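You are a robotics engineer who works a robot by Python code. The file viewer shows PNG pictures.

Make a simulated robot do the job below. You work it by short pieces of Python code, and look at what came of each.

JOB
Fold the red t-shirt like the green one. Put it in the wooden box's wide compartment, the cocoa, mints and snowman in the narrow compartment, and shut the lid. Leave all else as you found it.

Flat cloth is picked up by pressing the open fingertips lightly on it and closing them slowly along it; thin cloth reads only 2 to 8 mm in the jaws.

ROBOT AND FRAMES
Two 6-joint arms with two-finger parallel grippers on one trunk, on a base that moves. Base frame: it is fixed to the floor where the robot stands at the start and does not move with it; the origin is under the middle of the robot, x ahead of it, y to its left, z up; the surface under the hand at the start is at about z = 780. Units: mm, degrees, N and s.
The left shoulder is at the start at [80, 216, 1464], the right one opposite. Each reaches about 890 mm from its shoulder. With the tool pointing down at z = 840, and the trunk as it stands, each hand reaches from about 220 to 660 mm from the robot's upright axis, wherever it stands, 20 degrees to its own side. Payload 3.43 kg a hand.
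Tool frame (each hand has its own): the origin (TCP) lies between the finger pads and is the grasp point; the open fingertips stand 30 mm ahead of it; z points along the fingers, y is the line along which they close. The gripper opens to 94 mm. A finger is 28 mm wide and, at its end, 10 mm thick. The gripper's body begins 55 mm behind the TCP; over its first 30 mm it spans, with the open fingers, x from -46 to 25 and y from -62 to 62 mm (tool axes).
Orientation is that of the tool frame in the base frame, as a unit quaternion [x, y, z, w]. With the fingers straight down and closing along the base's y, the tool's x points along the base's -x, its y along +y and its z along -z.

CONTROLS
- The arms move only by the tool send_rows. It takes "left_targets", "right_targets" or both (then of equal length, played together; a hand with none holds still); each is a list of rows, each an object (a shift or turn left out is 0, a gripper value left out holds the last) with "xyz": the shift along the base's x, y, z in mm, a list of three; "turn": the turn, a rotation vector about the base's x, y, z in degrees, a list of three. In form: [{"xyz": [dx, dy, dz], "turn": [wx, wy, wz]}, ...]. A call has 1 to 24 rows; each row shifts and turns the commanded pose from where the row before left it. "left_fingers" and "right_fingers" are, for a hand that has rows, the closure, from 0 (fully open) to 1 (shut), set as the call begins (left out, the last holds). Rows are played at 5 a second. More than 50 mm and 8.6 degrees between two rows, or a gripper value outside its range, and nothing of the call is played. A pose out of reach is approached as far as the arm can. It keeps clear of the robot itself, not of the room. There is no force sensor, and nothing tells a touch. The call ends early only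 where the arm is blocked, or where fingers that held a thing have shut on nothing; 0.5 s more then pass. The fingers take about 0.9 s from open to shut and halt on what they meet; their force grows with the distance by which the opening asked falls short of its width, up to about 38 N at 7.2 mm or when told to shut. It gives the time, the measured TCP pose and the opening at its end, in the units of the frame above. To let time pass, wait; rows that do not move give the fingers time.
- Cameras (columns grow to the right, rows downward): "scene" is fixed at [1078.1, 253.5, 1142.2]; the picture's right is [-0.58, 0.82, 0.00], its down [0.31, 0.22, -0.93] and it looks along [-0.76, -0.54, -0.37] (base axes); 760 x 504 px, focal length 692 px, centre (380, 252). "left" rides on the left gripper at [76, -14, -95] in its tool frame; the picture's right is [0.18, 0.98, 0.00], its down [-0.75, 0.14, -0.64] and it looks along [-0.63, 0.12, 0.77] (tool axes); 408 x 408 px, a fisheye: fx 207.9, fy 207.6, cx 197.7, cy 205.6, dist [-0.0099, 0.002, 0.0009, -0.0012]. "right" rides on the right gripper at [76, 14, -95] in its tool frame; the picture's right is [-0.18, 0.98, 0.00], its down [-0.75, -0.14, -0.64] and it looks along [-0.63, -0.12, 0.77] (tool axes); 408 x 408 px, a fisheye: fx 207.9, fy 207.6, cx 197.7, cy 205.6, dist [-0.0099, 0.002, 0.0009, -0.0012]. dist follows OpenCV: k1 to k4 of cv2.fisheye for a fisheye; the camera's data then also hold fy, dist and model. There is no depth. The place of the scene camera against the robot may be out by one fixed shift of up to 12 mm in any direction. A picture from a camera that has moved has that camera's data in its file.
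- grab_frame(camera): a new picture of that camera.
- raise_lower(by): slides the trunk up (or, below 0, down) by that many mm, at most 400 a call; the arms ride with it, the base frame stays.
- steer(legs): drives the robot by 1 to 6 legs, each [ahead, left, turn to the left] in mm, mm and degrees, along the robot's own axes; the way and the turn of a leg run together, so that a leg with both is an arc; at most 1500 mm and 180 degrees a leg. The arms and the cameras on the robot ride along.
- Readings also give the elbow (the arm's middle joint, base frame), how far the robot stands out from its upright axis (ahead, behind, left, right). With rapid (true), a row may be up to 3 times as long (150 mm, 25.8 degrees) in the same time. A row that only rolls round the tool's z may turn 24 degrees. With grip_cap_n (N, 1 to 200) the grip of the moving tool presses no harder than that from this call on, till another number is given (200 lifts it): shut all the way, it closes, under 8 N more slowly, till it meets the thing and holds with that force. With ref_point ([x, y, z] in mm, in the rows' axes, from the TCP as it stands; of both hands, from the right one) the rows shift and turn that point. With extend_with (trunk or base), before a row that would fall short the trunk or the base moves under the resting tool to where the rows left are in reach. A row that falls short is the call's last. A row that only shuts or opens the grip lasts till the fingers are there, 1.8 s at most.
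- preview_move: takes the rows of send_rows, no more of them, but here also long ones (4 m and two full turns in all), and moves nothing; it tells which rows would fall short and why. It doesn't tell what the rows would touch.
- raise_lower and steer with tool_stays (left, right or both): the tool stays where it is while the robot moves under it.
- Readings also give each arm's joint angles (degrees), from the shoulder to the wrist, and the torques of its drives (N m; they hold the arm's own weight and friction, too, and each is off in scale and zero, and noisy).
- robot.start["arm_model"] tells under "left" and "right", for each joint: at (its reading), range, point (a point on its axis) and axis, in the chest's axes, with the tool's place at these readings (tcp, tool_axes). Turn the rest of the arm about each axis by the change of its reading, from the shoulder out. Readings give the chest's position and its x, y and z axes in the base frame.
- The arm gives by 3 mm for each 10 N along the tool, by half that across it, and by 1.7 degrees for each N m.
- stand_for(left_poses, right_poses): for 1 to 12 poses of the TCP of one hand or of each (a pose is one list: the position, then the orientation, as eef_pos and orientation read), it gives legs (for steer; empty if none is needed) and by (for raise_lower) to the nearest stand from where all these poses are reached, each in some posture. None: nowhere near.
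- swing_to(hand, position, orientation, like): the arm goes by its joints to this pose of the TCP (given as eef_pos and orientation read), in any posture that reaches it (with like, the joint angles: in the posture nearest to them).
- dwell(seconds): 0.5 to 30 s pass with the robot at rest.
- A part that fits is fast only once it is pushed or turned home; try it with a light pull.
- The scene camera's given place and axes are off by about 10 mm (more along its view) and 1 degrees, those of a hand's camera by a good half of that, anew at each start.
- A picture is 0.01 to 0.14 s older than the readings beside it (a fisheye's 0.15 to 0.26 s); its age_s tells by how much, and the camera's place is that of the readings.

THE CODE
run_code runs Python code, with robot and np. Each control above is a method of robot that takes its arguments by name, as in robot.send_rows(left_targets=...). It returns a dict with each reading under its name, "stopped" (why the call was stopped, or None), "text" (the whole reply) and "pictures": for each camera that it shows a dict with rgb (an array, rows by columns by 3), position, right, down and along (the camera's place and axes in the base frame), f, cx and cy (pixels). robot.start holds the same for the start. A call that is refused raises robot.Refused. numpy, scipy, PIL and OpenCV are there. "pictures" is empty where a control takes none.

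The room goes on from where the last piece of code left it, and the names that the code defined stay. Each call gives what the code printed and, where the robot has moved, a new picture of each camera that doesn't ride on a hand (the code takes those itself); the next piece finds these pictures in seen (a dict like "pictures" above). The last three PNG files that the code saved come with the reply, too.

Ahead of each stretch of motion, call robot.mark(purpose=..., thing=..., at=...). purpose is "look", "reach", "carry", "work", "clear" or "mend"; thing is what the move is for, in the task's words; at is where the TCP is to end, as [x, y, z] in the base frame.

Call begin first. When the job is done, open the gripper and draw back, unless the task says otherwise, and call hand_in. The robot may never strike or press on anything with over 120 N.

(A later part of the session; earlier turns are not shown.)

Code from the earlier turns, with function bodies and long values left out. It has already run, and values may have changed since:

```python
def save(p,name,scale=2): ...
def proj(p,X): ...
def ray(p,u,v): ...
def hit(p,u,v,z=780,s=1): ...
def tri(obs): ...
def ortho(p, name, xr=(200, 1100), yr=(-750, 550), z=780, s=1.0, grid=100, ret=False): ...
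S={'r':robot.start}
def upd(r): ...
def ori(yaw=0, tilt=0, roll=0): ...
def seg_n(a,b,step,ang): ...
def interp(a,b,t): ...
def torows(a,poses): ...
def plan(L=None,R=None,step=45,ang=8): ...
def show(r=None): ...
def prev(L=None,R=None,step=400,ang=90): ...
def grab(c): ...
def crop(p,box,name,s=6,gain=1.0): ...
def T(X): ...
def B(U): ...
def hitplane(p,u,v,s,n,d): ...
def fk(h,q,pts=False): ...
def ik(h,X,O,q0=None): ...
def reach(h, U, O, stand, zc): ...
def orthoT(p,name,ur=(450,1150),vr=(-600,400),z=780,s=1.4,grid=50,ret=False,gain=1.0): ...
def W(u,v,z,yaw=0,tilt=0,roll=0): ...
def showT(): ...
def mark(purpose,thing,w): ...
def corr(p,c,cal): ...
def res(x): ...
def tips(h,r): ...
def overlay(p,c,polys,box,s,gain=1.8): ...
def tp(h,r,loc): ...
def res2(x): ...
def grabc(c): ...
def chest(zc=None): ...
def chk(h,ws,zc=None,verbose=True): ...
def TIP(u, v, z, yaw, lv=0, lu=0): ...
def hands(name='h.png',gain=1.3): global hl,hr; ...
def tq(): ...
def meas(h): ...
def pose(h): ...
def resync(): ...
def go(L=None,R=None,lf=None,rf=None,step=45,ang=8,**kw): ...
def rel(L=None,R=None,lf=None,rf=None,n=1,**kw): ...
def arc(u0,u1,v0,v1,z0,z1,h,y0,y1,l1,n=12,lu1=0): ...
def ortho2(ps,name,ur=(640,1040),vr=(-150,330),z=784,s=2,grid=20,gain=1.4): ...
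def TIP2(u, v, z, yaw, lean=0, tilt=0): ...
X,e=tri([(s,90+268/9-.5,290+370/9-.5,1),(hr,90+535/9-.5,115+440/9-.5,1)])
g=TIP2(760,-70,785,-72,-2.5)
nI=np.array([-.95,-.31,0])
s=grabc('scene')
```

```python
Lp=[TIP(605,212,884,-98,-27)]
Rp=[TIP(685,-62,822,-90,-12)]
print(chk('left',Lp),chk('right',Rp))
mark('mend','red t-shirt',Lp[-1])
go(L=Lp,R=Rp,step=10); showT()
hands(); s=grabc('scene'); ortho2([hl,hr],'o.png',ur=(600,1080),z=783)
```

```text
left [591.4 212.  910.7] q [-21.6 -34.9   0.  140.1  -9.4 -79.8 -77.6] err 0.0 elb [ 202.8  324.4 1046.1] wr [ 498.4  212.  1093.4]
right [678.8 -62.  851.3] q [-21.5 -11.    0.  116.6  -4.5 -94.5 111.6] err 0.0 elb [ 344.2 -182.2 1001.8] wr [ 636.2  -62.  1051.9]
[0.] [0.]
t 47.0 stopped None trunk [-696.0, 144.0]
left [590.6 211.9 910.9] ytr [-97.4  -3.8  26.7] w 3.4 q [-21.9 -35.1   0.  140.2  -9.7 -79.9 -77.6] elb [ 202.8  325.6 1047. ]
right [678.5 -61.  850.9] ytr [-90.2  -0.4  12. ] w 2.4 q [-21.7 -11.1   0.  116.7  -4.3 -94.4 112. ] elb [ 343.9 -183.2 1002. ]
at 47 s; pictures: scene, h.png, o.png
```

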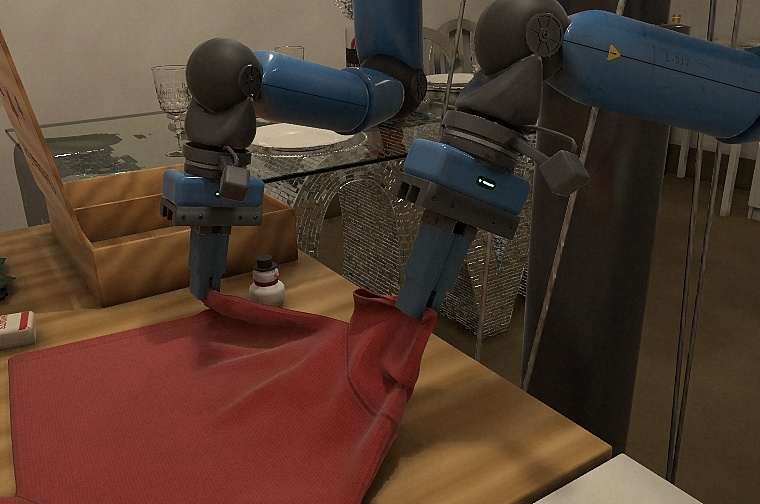

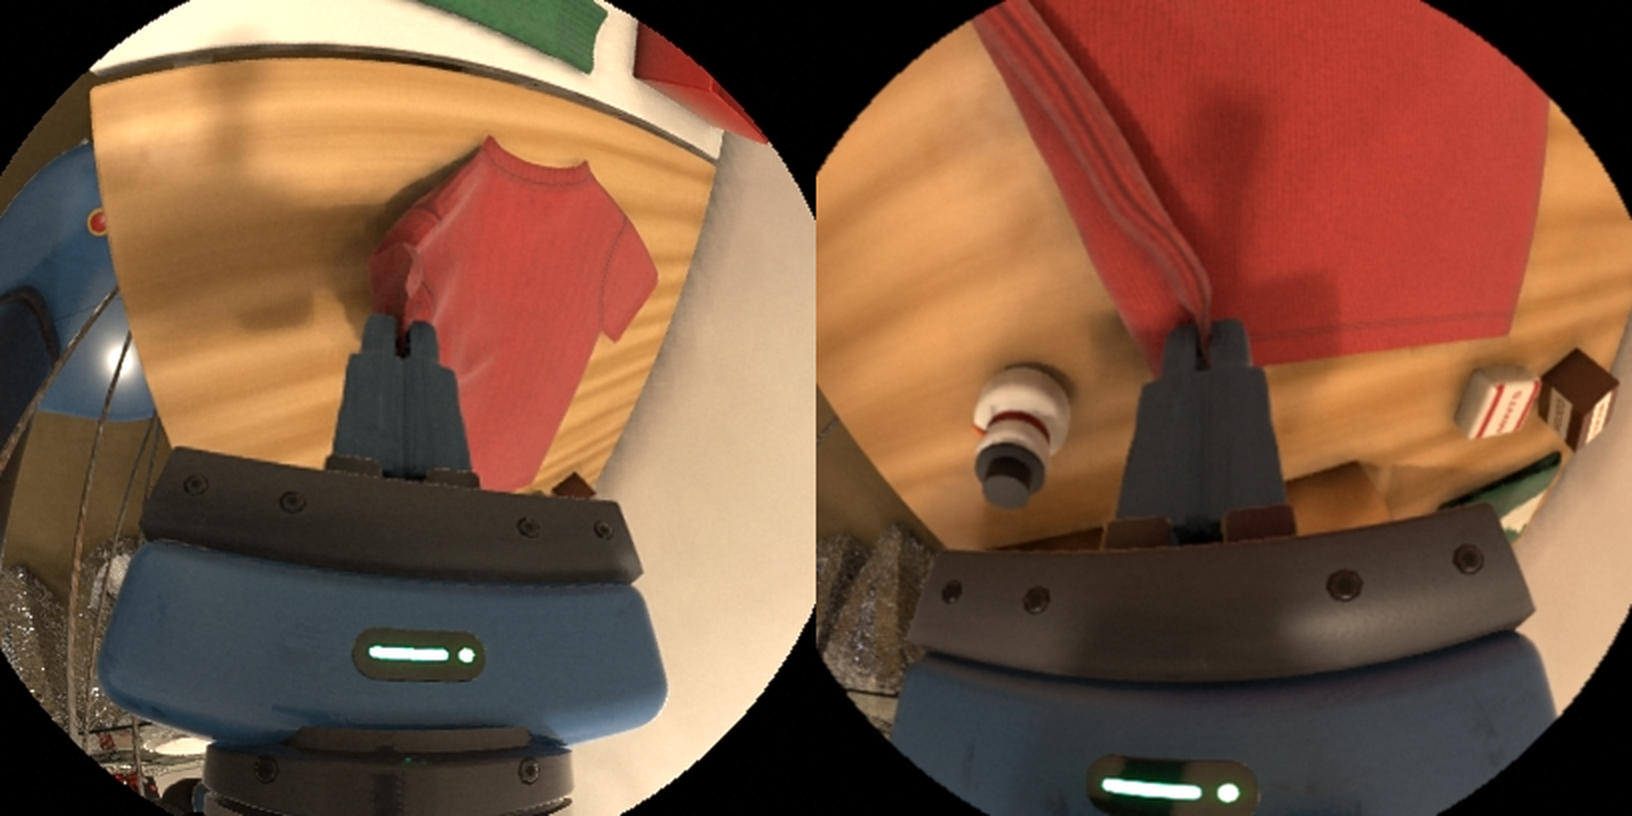

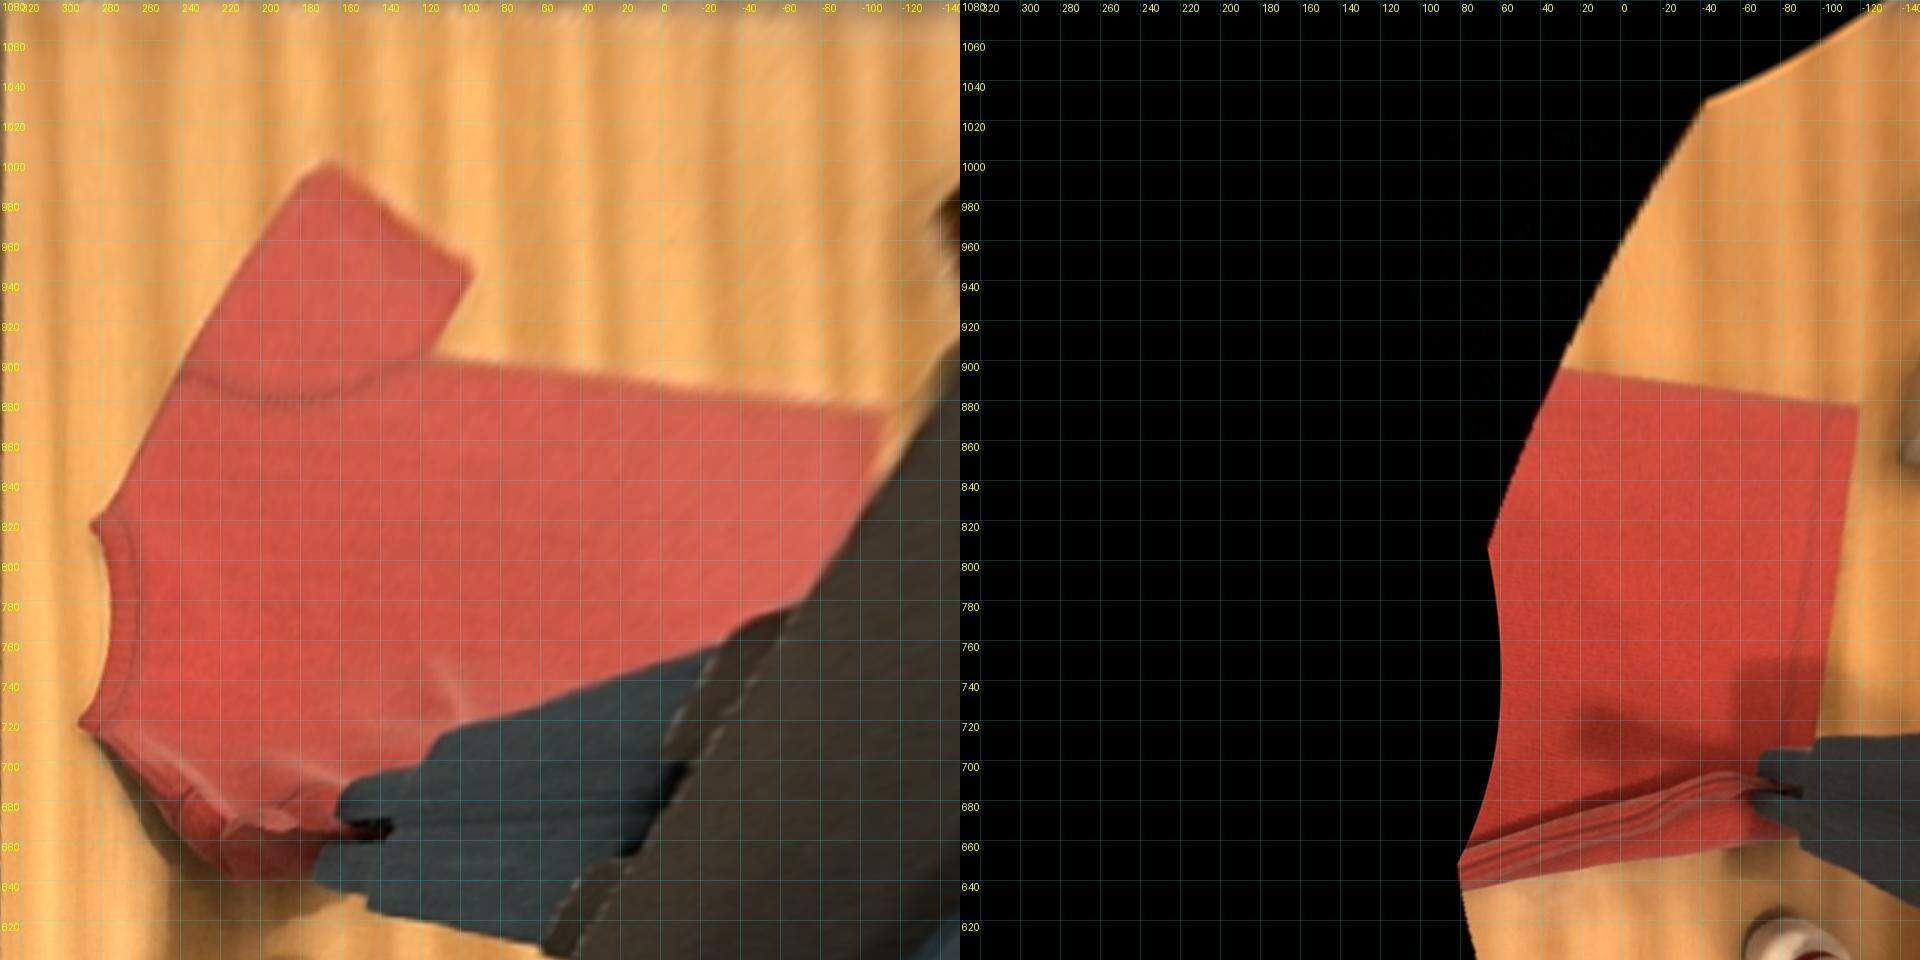

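```python
Lp=[TIP(640,207,893,-102,-20),TIP(677,202,899,-108,-12),TIP(715,198,865,-115,-3),TIP(752,194,830,-122,7),TIP(789,190,794,-128,16)]
Rp=[TIP(668,-68,828,-92,-5),TIP(648,-76,822,-94,2),TIP(657,-78,812,-95,7),TIP(668,-80,802,-96,11),TIP(679,-81,792,-96,14)]
print(chk('left',Lp,None,False),chk('right',Rp,None,False))
mark('work','red t-shirt',Lp[-1])
go(L=Lp,R=Rp,step=18); showT()
hands(); s=grabc('scene'); ortho2([hl,hr],'o.png',ur=(600,1040),z=784)
orthoT(s,'c.png',ur=(600,920),vr=(-160,280),z=785,s=3,grid=20,gain=1.7)
```

```text
[0. 0. 0. 0. 0.] [0. 0. 0. 0. 0.]
t 51.2 stopped None trunk [-696.0, 144.0]
left [796.1 190.5 823.4] ytr [-126.7    9.8  -12.7] w 3.4 q [  -9.1   22.     0.    70.8    2.5 -108.6 -119.1] elb [ 537.   237.1 1042. ]
right [686.1 -80.2 820.4] ytr [-95.9   1.3 -13.6] w 2.4 q [ -13.1    2.3    0.    97.2    3.7 -112.8  111.1] elb [ 424.9 -157.1 1004. ]
at 51 s; pictures: scene, h.png, o.png, c.png
```

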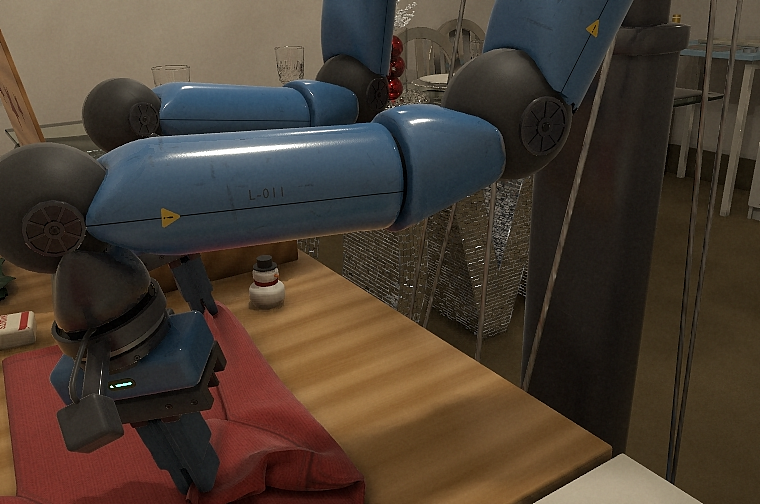

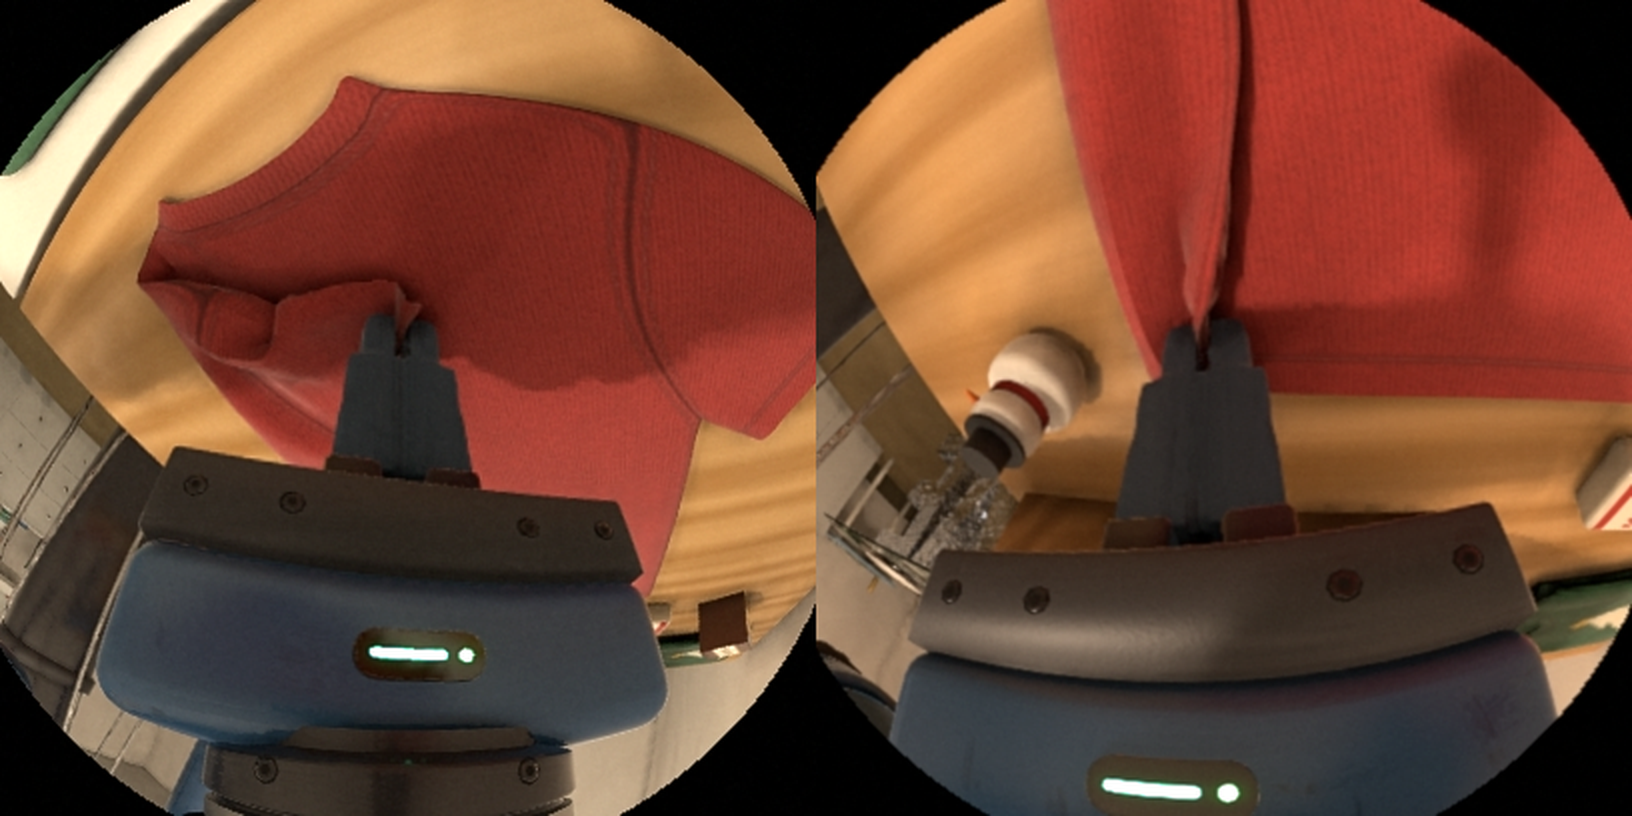

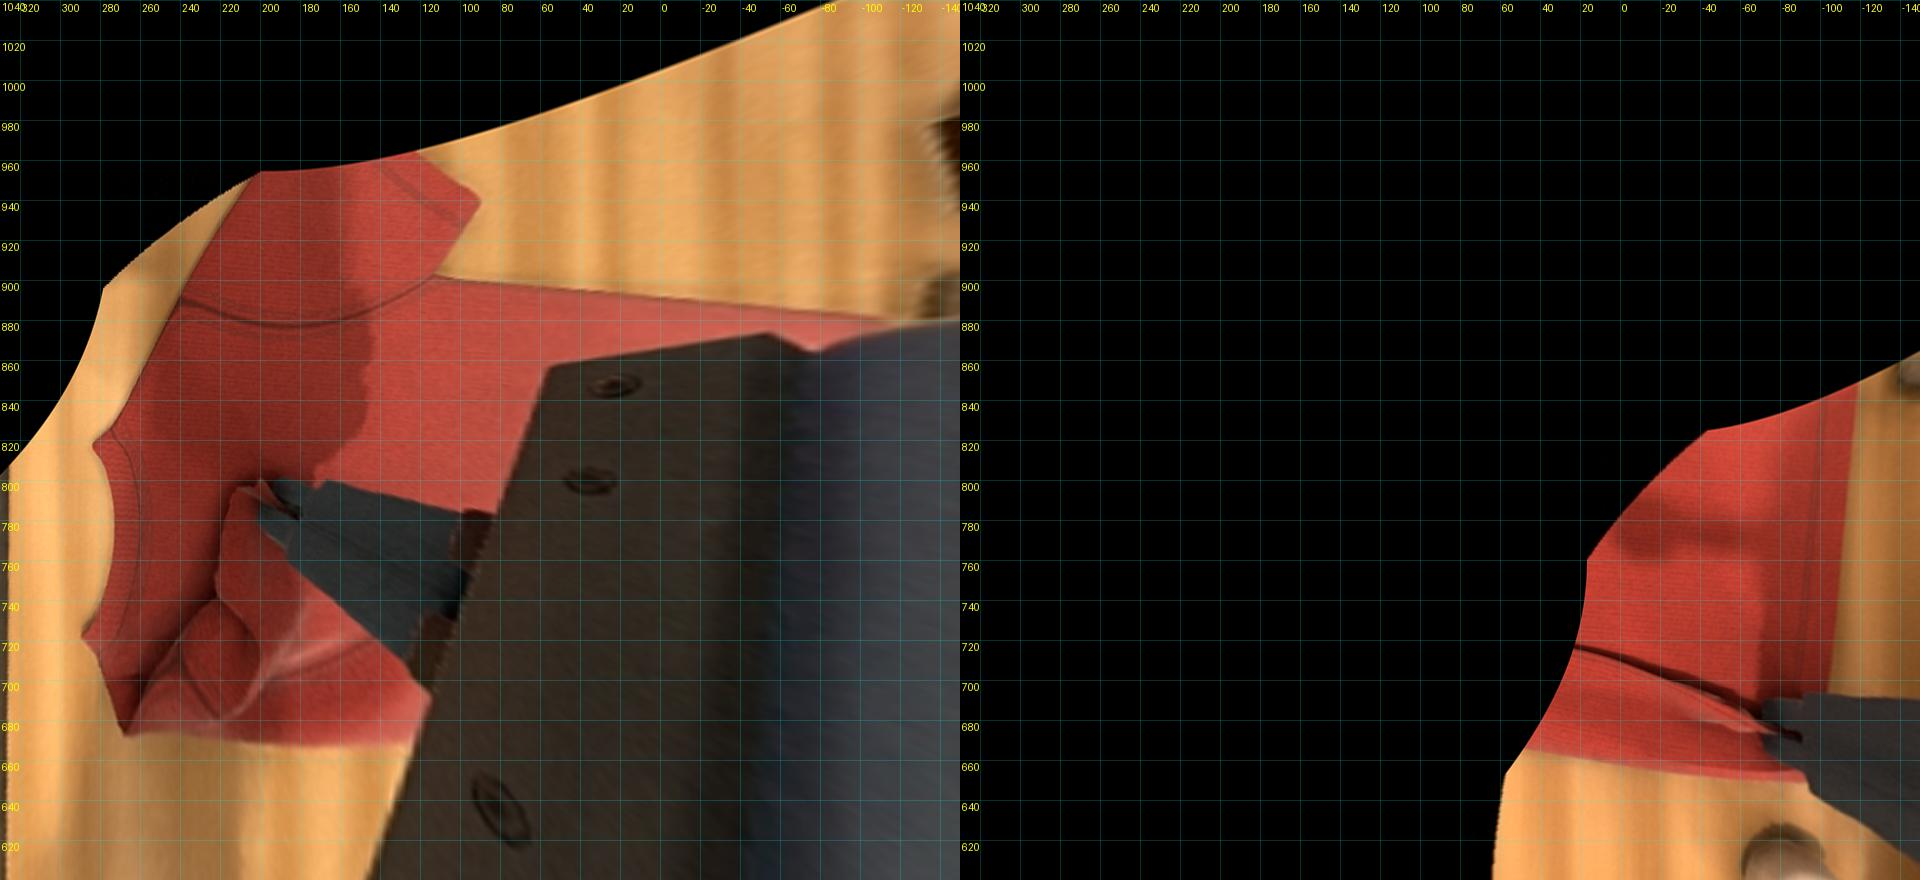

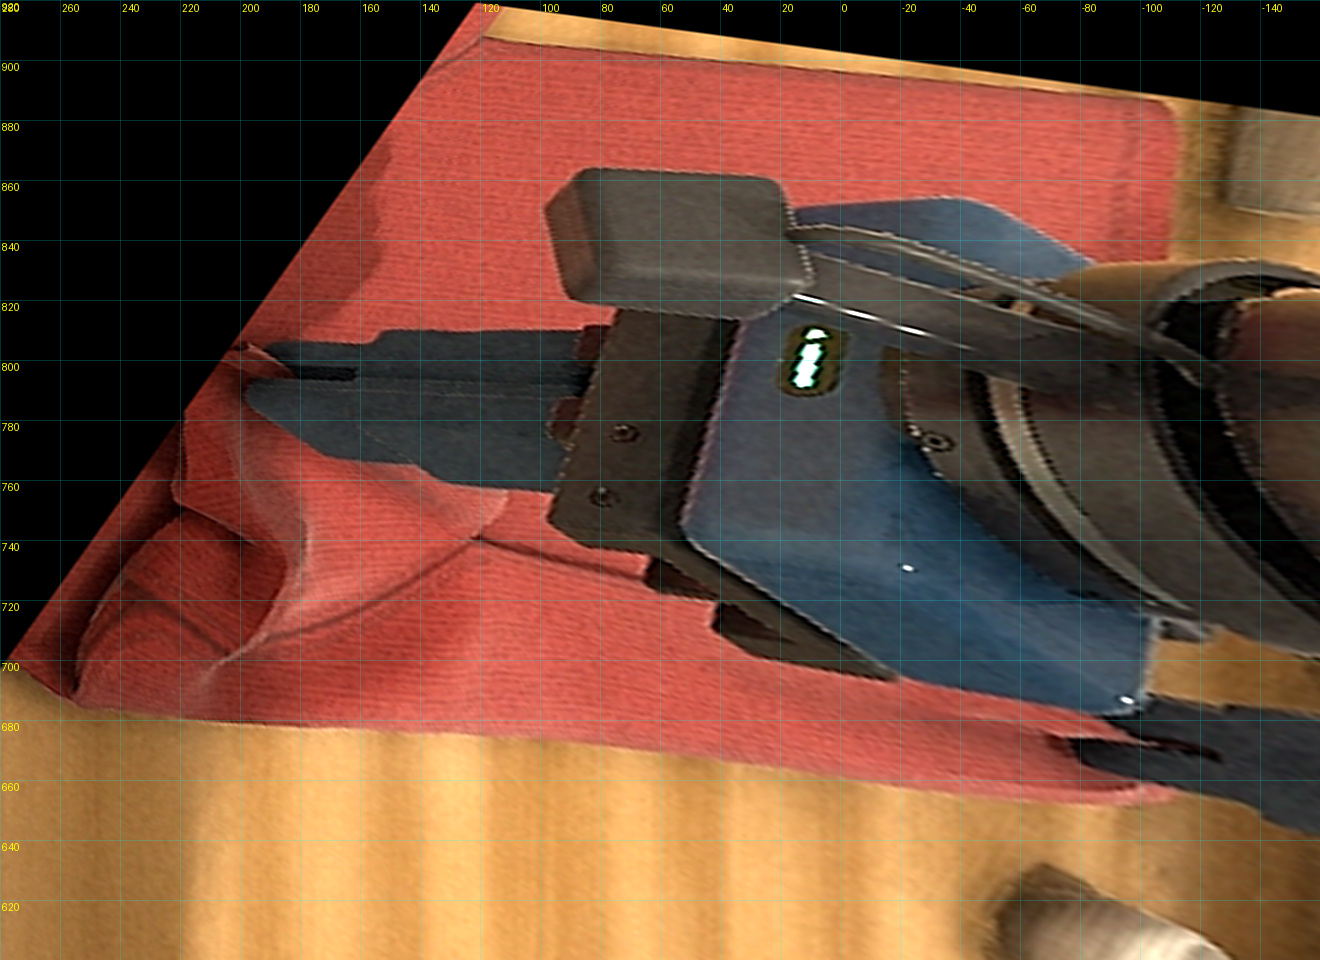

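```python
go(L=[TIP(796,181,794,-128,16)],R=[TIP(684,-82,792,-96,14)],step=6)
Lp=[TIP(798,179,796,-128,16),TIP(812,170,815,-128,12),TIP(850,160,860,-128,4)]
Rp=[TIP(686,-82,794,-96,14),TIP(702,-84,812,-96,10),TIP(750,-85,860,-96,3)]
mark('clear','red t-shirt',Lp[-1])
go(L=Lp,R=Rp,lf=0.7,rf=0.7,step=[1.5,12,30]); showT()
hands(); s=grabc('scene'); ortho2([hl,hr],'o.png',ur=(600,1040),z=783)
orthoT(s,'c.png',ur=(600,920),vr=(-160,280),z=785,s=3,grid=20,gain=1.7)
```

```text
t 54.4 stopped None trunk [-696.0, 144.0]
left [851.7 160.3 890.2] ytr [-127.9    2.5   -3.3] w 28.6 q [ -12.3   25.7    0.    78.4    0.8 -108.1 -116.3] elb [ 555.8  223.8 1054. ]
right [751.8 -84.6 889.3] ytr [-96.2   0.   -2.8] w 28.6 q [ -11.5    8.     0.   103.8    1.  -114.5  108.8] elb [ 460.2 -151.4 1011. ]
at 54 s; pictures: scene, h.png, o.png, c.png
```

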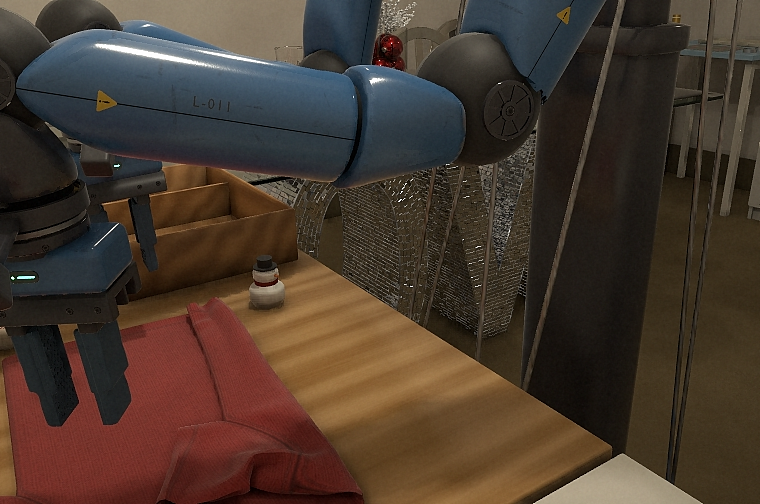

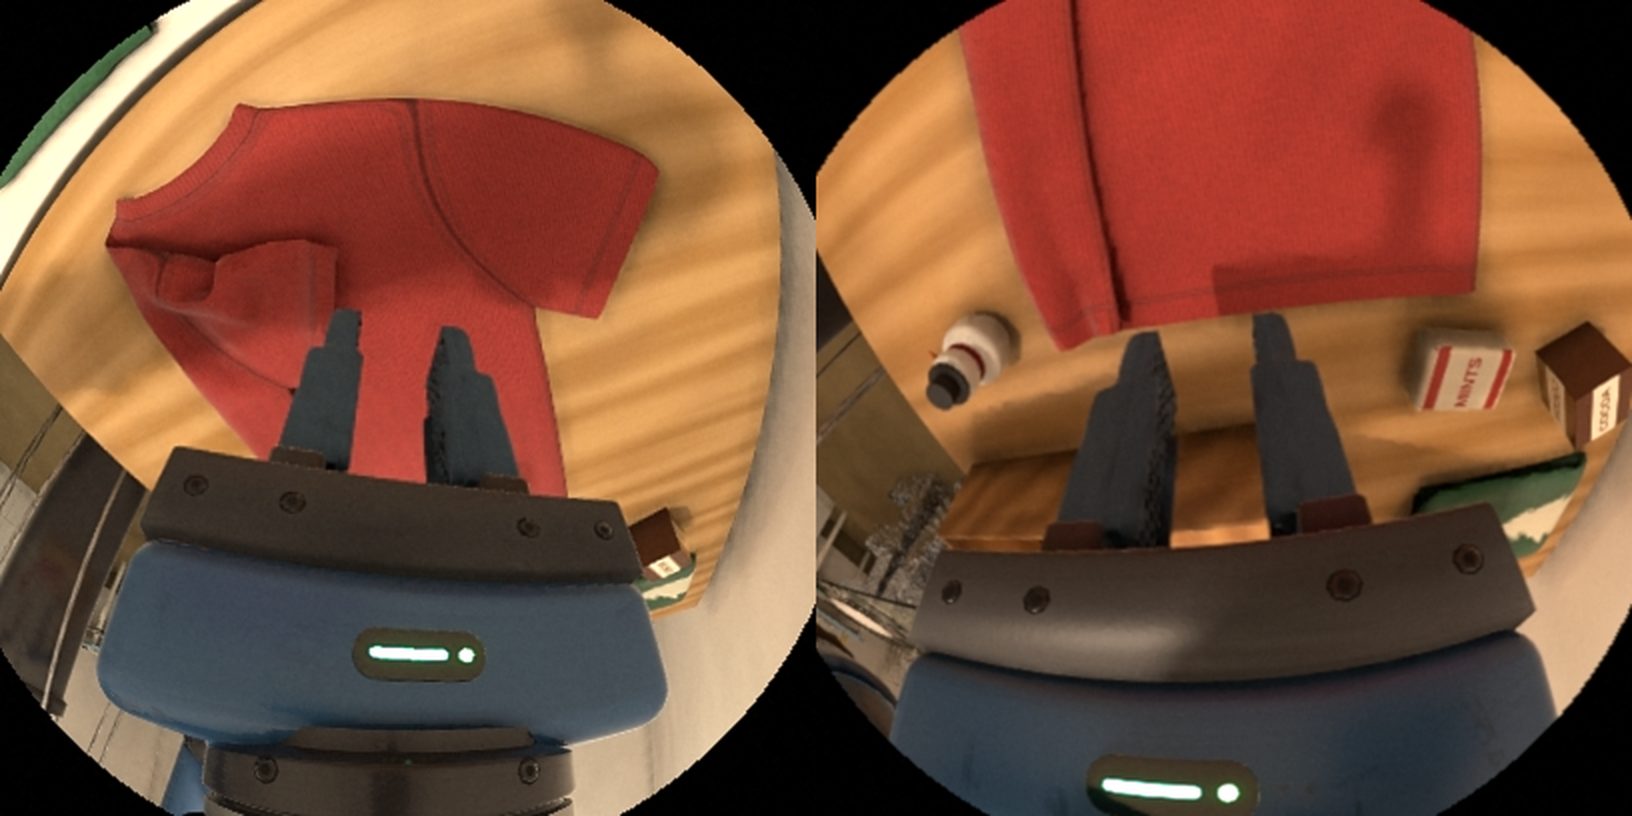

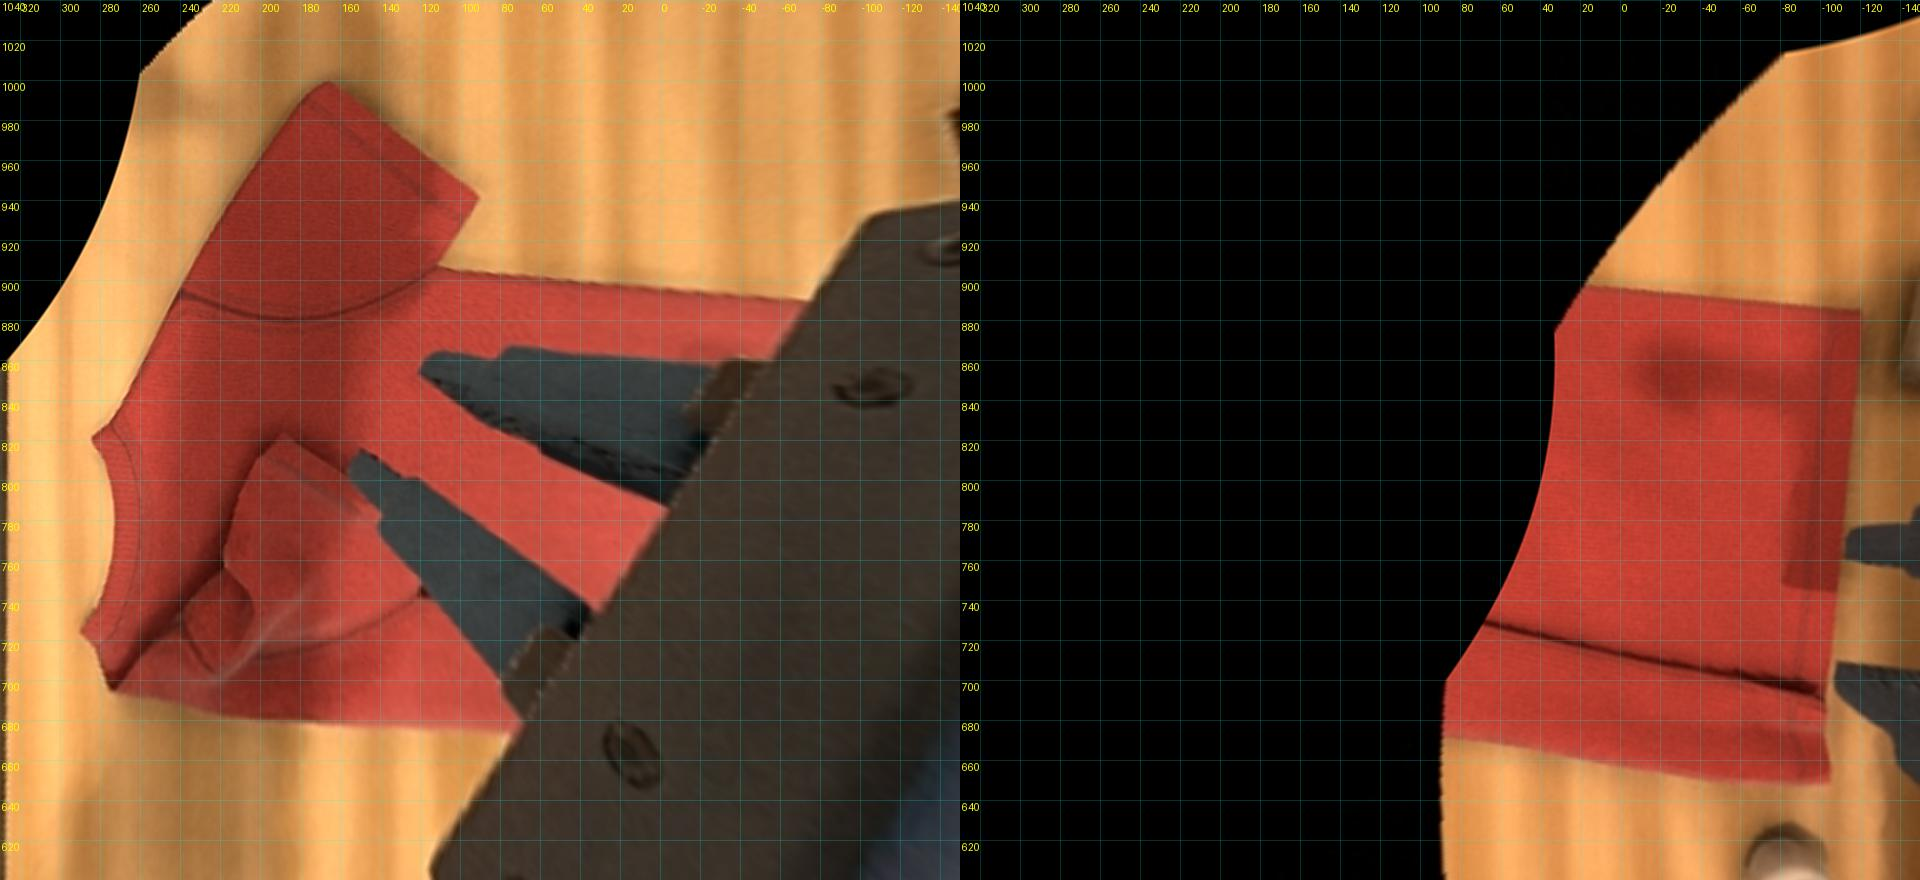

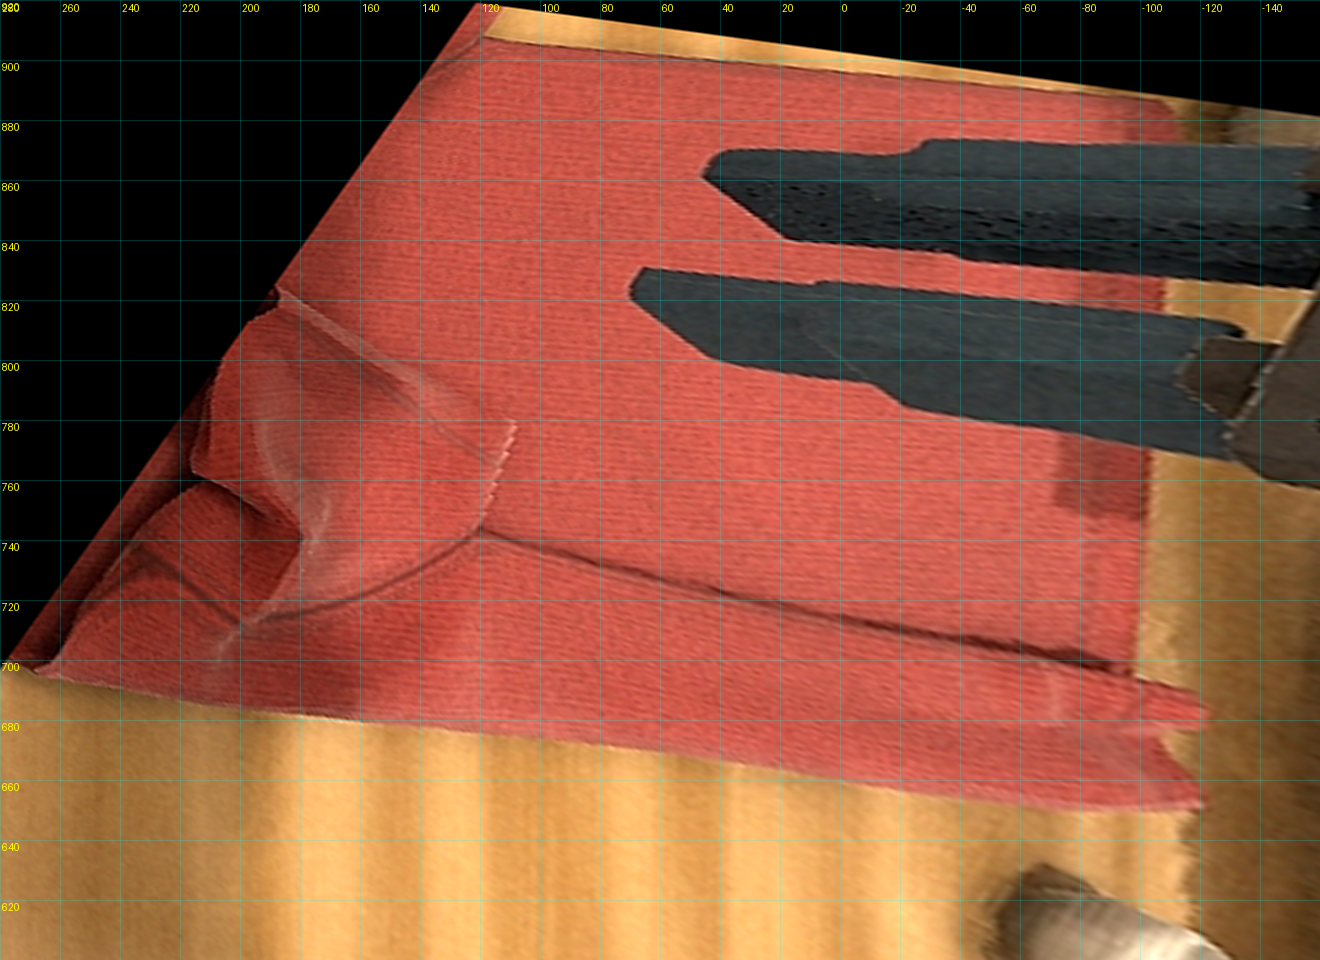

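```python
Lp=[TIP2(972,158,885,-128,0)];Rp=[TIP2(875,-100,885,-96,0)]
print(chk('left',Lp),chk('right',Rp))
gL=TIP2(976.8,155.3,781,-128,-2.5);gR=TIP2(875.4,-101,781,-96,-2.5)
print(chk('left',[gL],1288),chk('right',[gR],1288))
mark('reach','red t-shirt',gL)
go(L=Lp,R=Rp,lf=0.67,rf=0.67,step=35)
upd(robot.raise_lower(by=-78)); resync(); showT()
hands()
orthoT(hl,'a.png',ur=(880,1040),vr=(60,240),z=783,s=5,grid=10,gain=1.6);orthoT(hr,'b.png',ur=(790,950),vr=(-170,-10),z=782,s=5,grid=10,gain=1.6)
```

```text
left [972. 158. 915.] q [ -10.5   47.8    0.    43.8    0.   -91.6 -118.3] err 0.0 elb [ 658.2  211.8 1148.4] wr [ 972.1  158.  1120. ]
right [ 875. -100.  915.] q [  -7.1   25.9    0.    82.5    0.  -108.4  104. ] err 0.0 elb [ 565.1 -143.4 1054.7] wr [ 875.1 -100.  1120. ]
[0.] [0.]
left [977.8 154.5 811. ] q [ -11.1   57.2    0.    19.8   -1.2  -79.2 -117.4] err 0.0 elb [ 688.7  203.1 1123.1] wr [ 985.   149.  1015.7]
right [ 876.7 -101.1  811. ] q [  -6.7   26.9    0.    75.9    0.6 -105.2  103.7] err 0.0 elb [ 570.5 -144.   981.7] wr [ 885.7 -102.1 1015.7]
[0.] [0.]
t 57.2 stopped None trunk [-618.0, 222.0]
left [971.8 158.3 837.8] ytr [-128.    -0.1   -0.3] w 31.3 q [ -10.6   47.8    0.    44.    -0.3  -92.  -118.3] elb [ 658.4  212.  1070. ]
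right [874.9 -99.5 837.3] ytr [-96.2  -0.    0. ] w 31.6 q [  -7.2   25.9    0.    82.7    0.  -108.6  104.1] elb [ 564.9 -143.2  976. ]
at 57 s; pictures: scene, h.png, a.png, b.png
```

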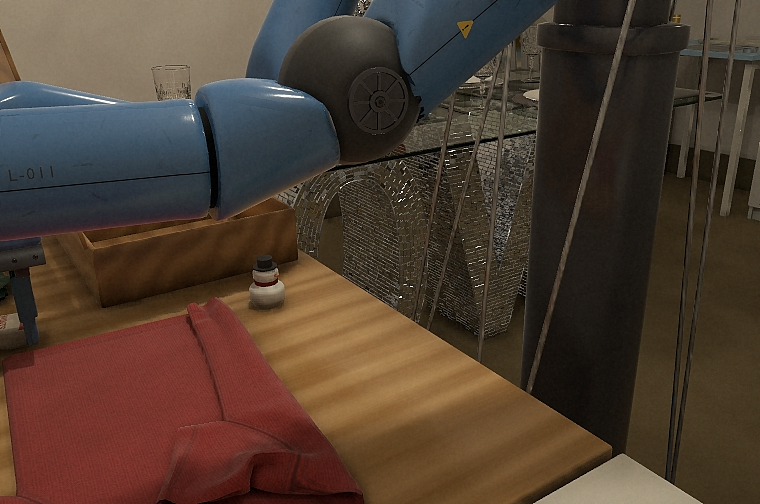

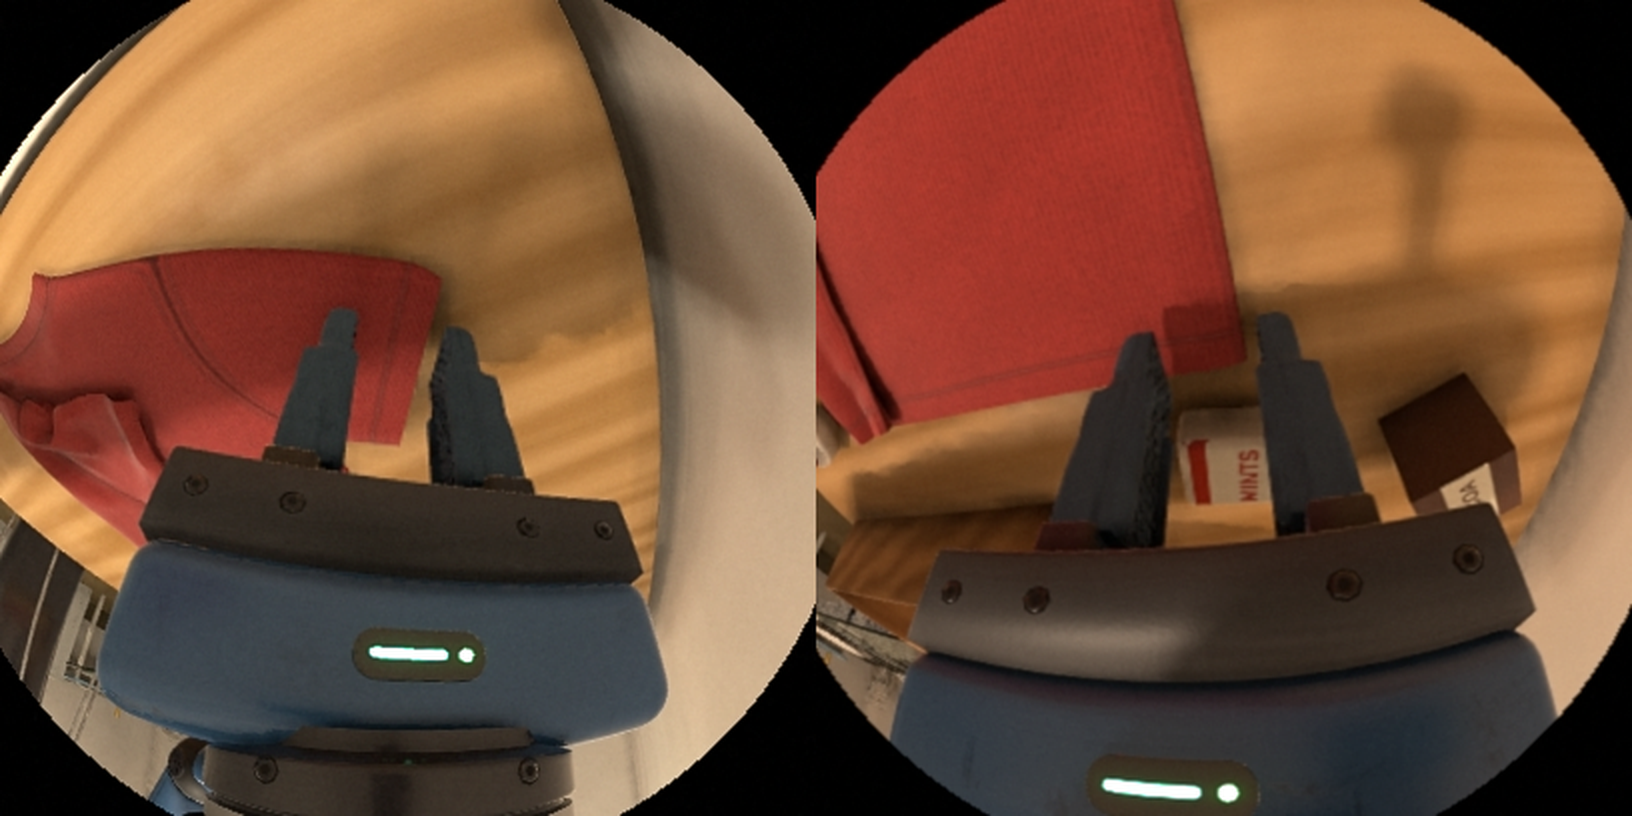

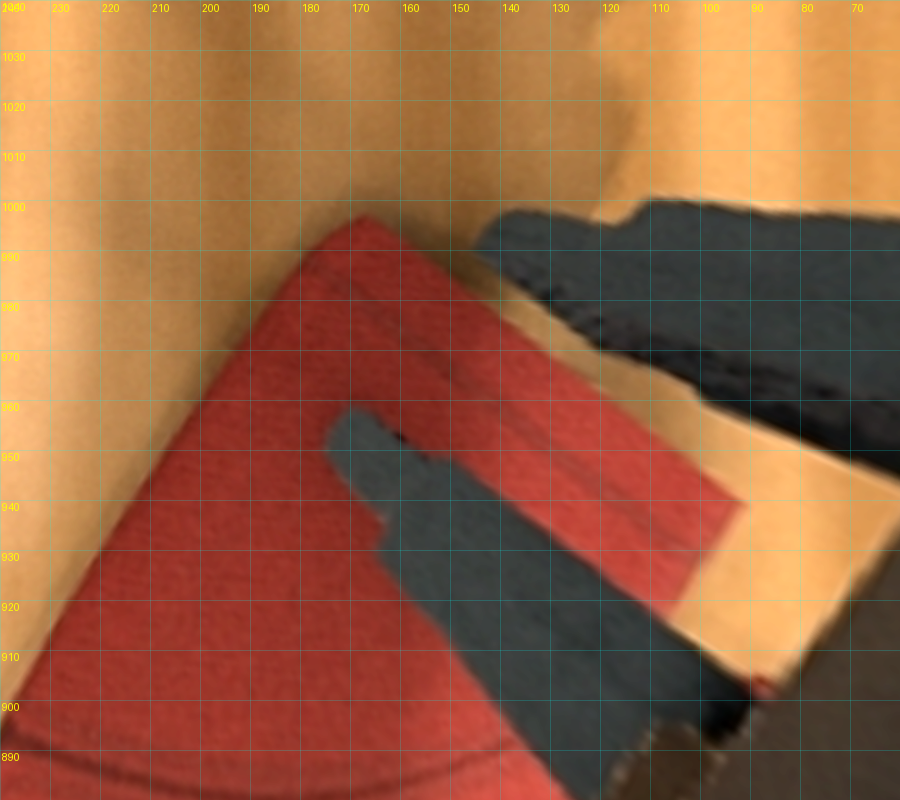

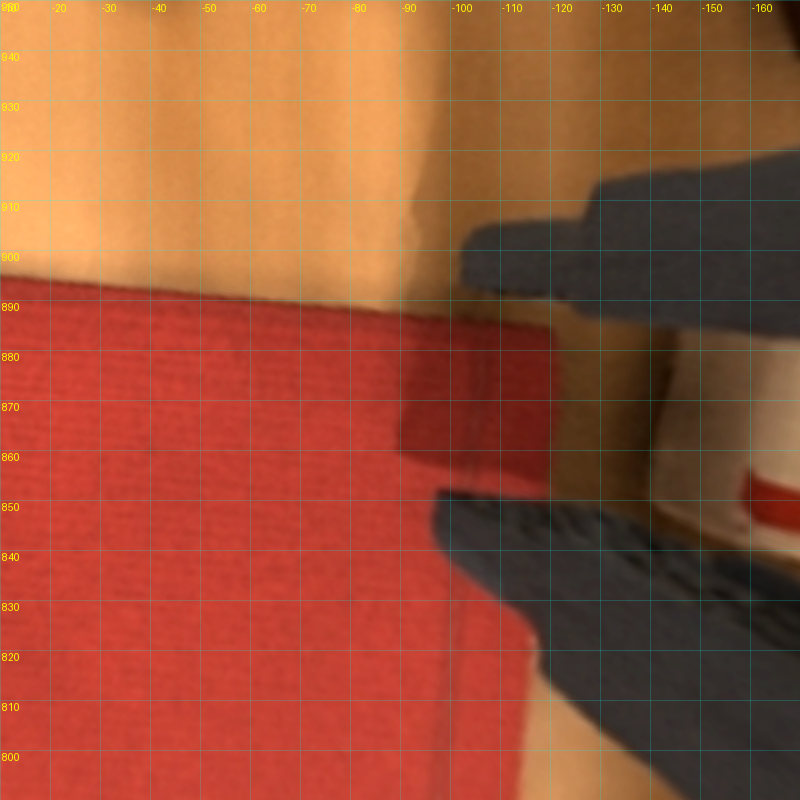

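```python
gL=TIP2(973.6,154.7,780.4,-127.5,-2.5);gR=TIP2(875,-103,780.4,-96,-2.5)
go(L=[TIP2(973.6,154.7,789,-127.5,-2.5),gL],R=[TIP2(875,-103,789,-96,-2.5),gR],step=[10,4.5]); showT(); tq()
nL=np.array([-.793,.609,0]);nR=np.array([-.995,.1,0])
rel(nL*6.5,nR*6.5,0.83,0.83); rel(nL*6,nR*6,1.0,1.0,n=2); showT(); tq()
hands()
```

```text
t 58.5 stopped None trunk [-618.0, 222.0]
left [974.5 153.6 811.6] ytr [-127.7   -0.    -2.3] w 31.3 q [ -11.2   53.7    0.    27.5   -1.   -83.2 -117.2] elb [ 678.3  204.5 1101. ]
right [ 876.1 -103.1  812. ] ytr [-96.2  -0.1  -2.4] w 31.6 q [  -6.5   26.7    0.    76.7    0.6 -105.7  103.6] elb [ 569.7 -144.6  979. ]
{'left': [0.82, 15.85, 0.12, 5.05, -0.12, 0.01, 0.01], 'right': [-1.09, 13.92, 0.72, 6.55, 0.07, -0.03, -0.17]}
t 60.4 stopped None trunk [-618.0, 222.0]
left [965.  161.1 812. ] ytr [-127.7   -0.1   -2.1] w 2.7 q [ -10.7   48.7    0.    37.6   -1.1  -88.  -117.8] elb [ 661.4  209.9 1074. ]
right [ 864.5 -102.1  812.4] ytr [-96.2  -0.1  -2.2] w 2.4 q [  -6.8   24.8    0.    79.9    0.6 -106.8  103.9] elb [ 559.3 -145.3  972. ]
{'left': [1.34, 14.44, -0.04, 4.89, -0.26, -0.3, 0.02], 'right': [-0.81, 11.74, 0.95, 5.23, 0.04, -0.27, -0.15]}
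at 60 s; pictures: scene, h.png
```

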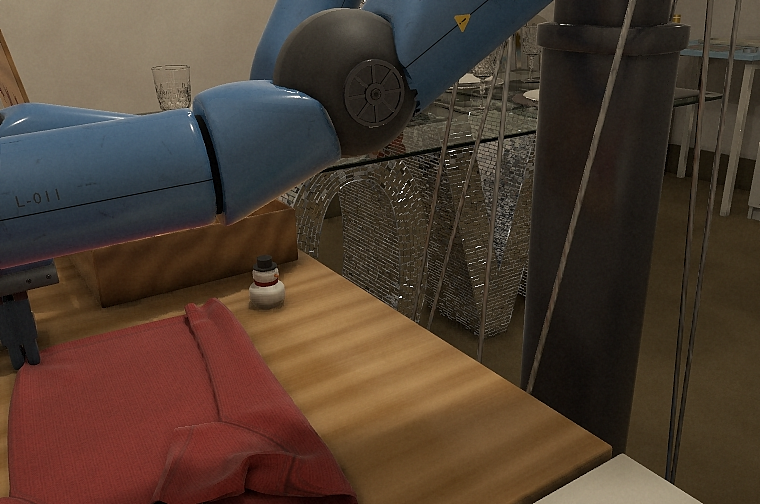

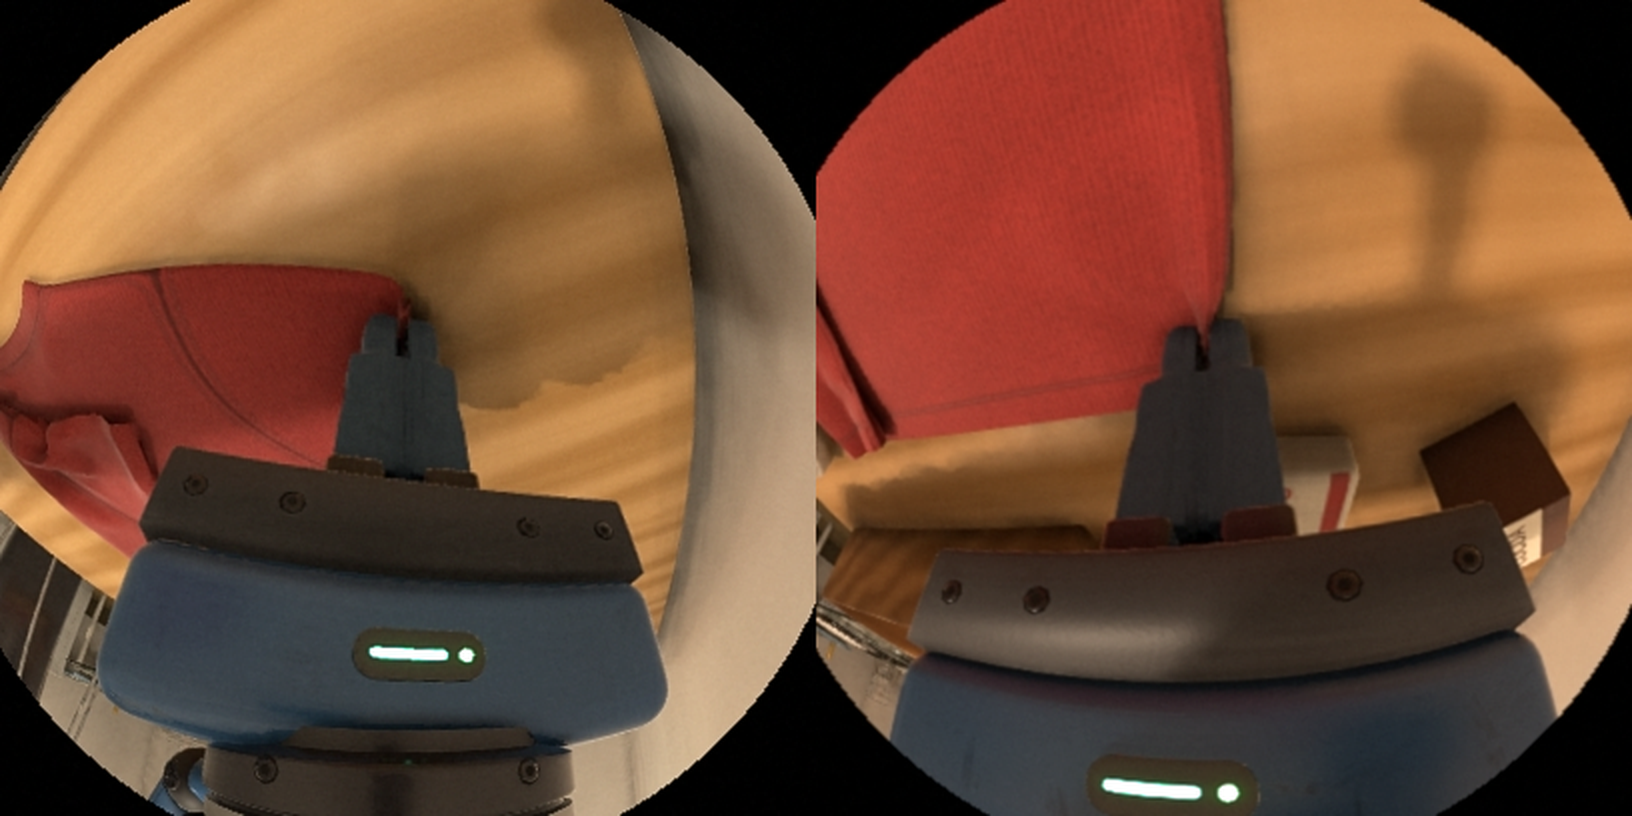

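```python
s=grabc('scene');orthoT(s,'c.png',ur=(600,920),vr=(-160,280),z=784,s=3,grid=20,gain=1.7)
```

```text
at 60 s; pictures: c.png
```

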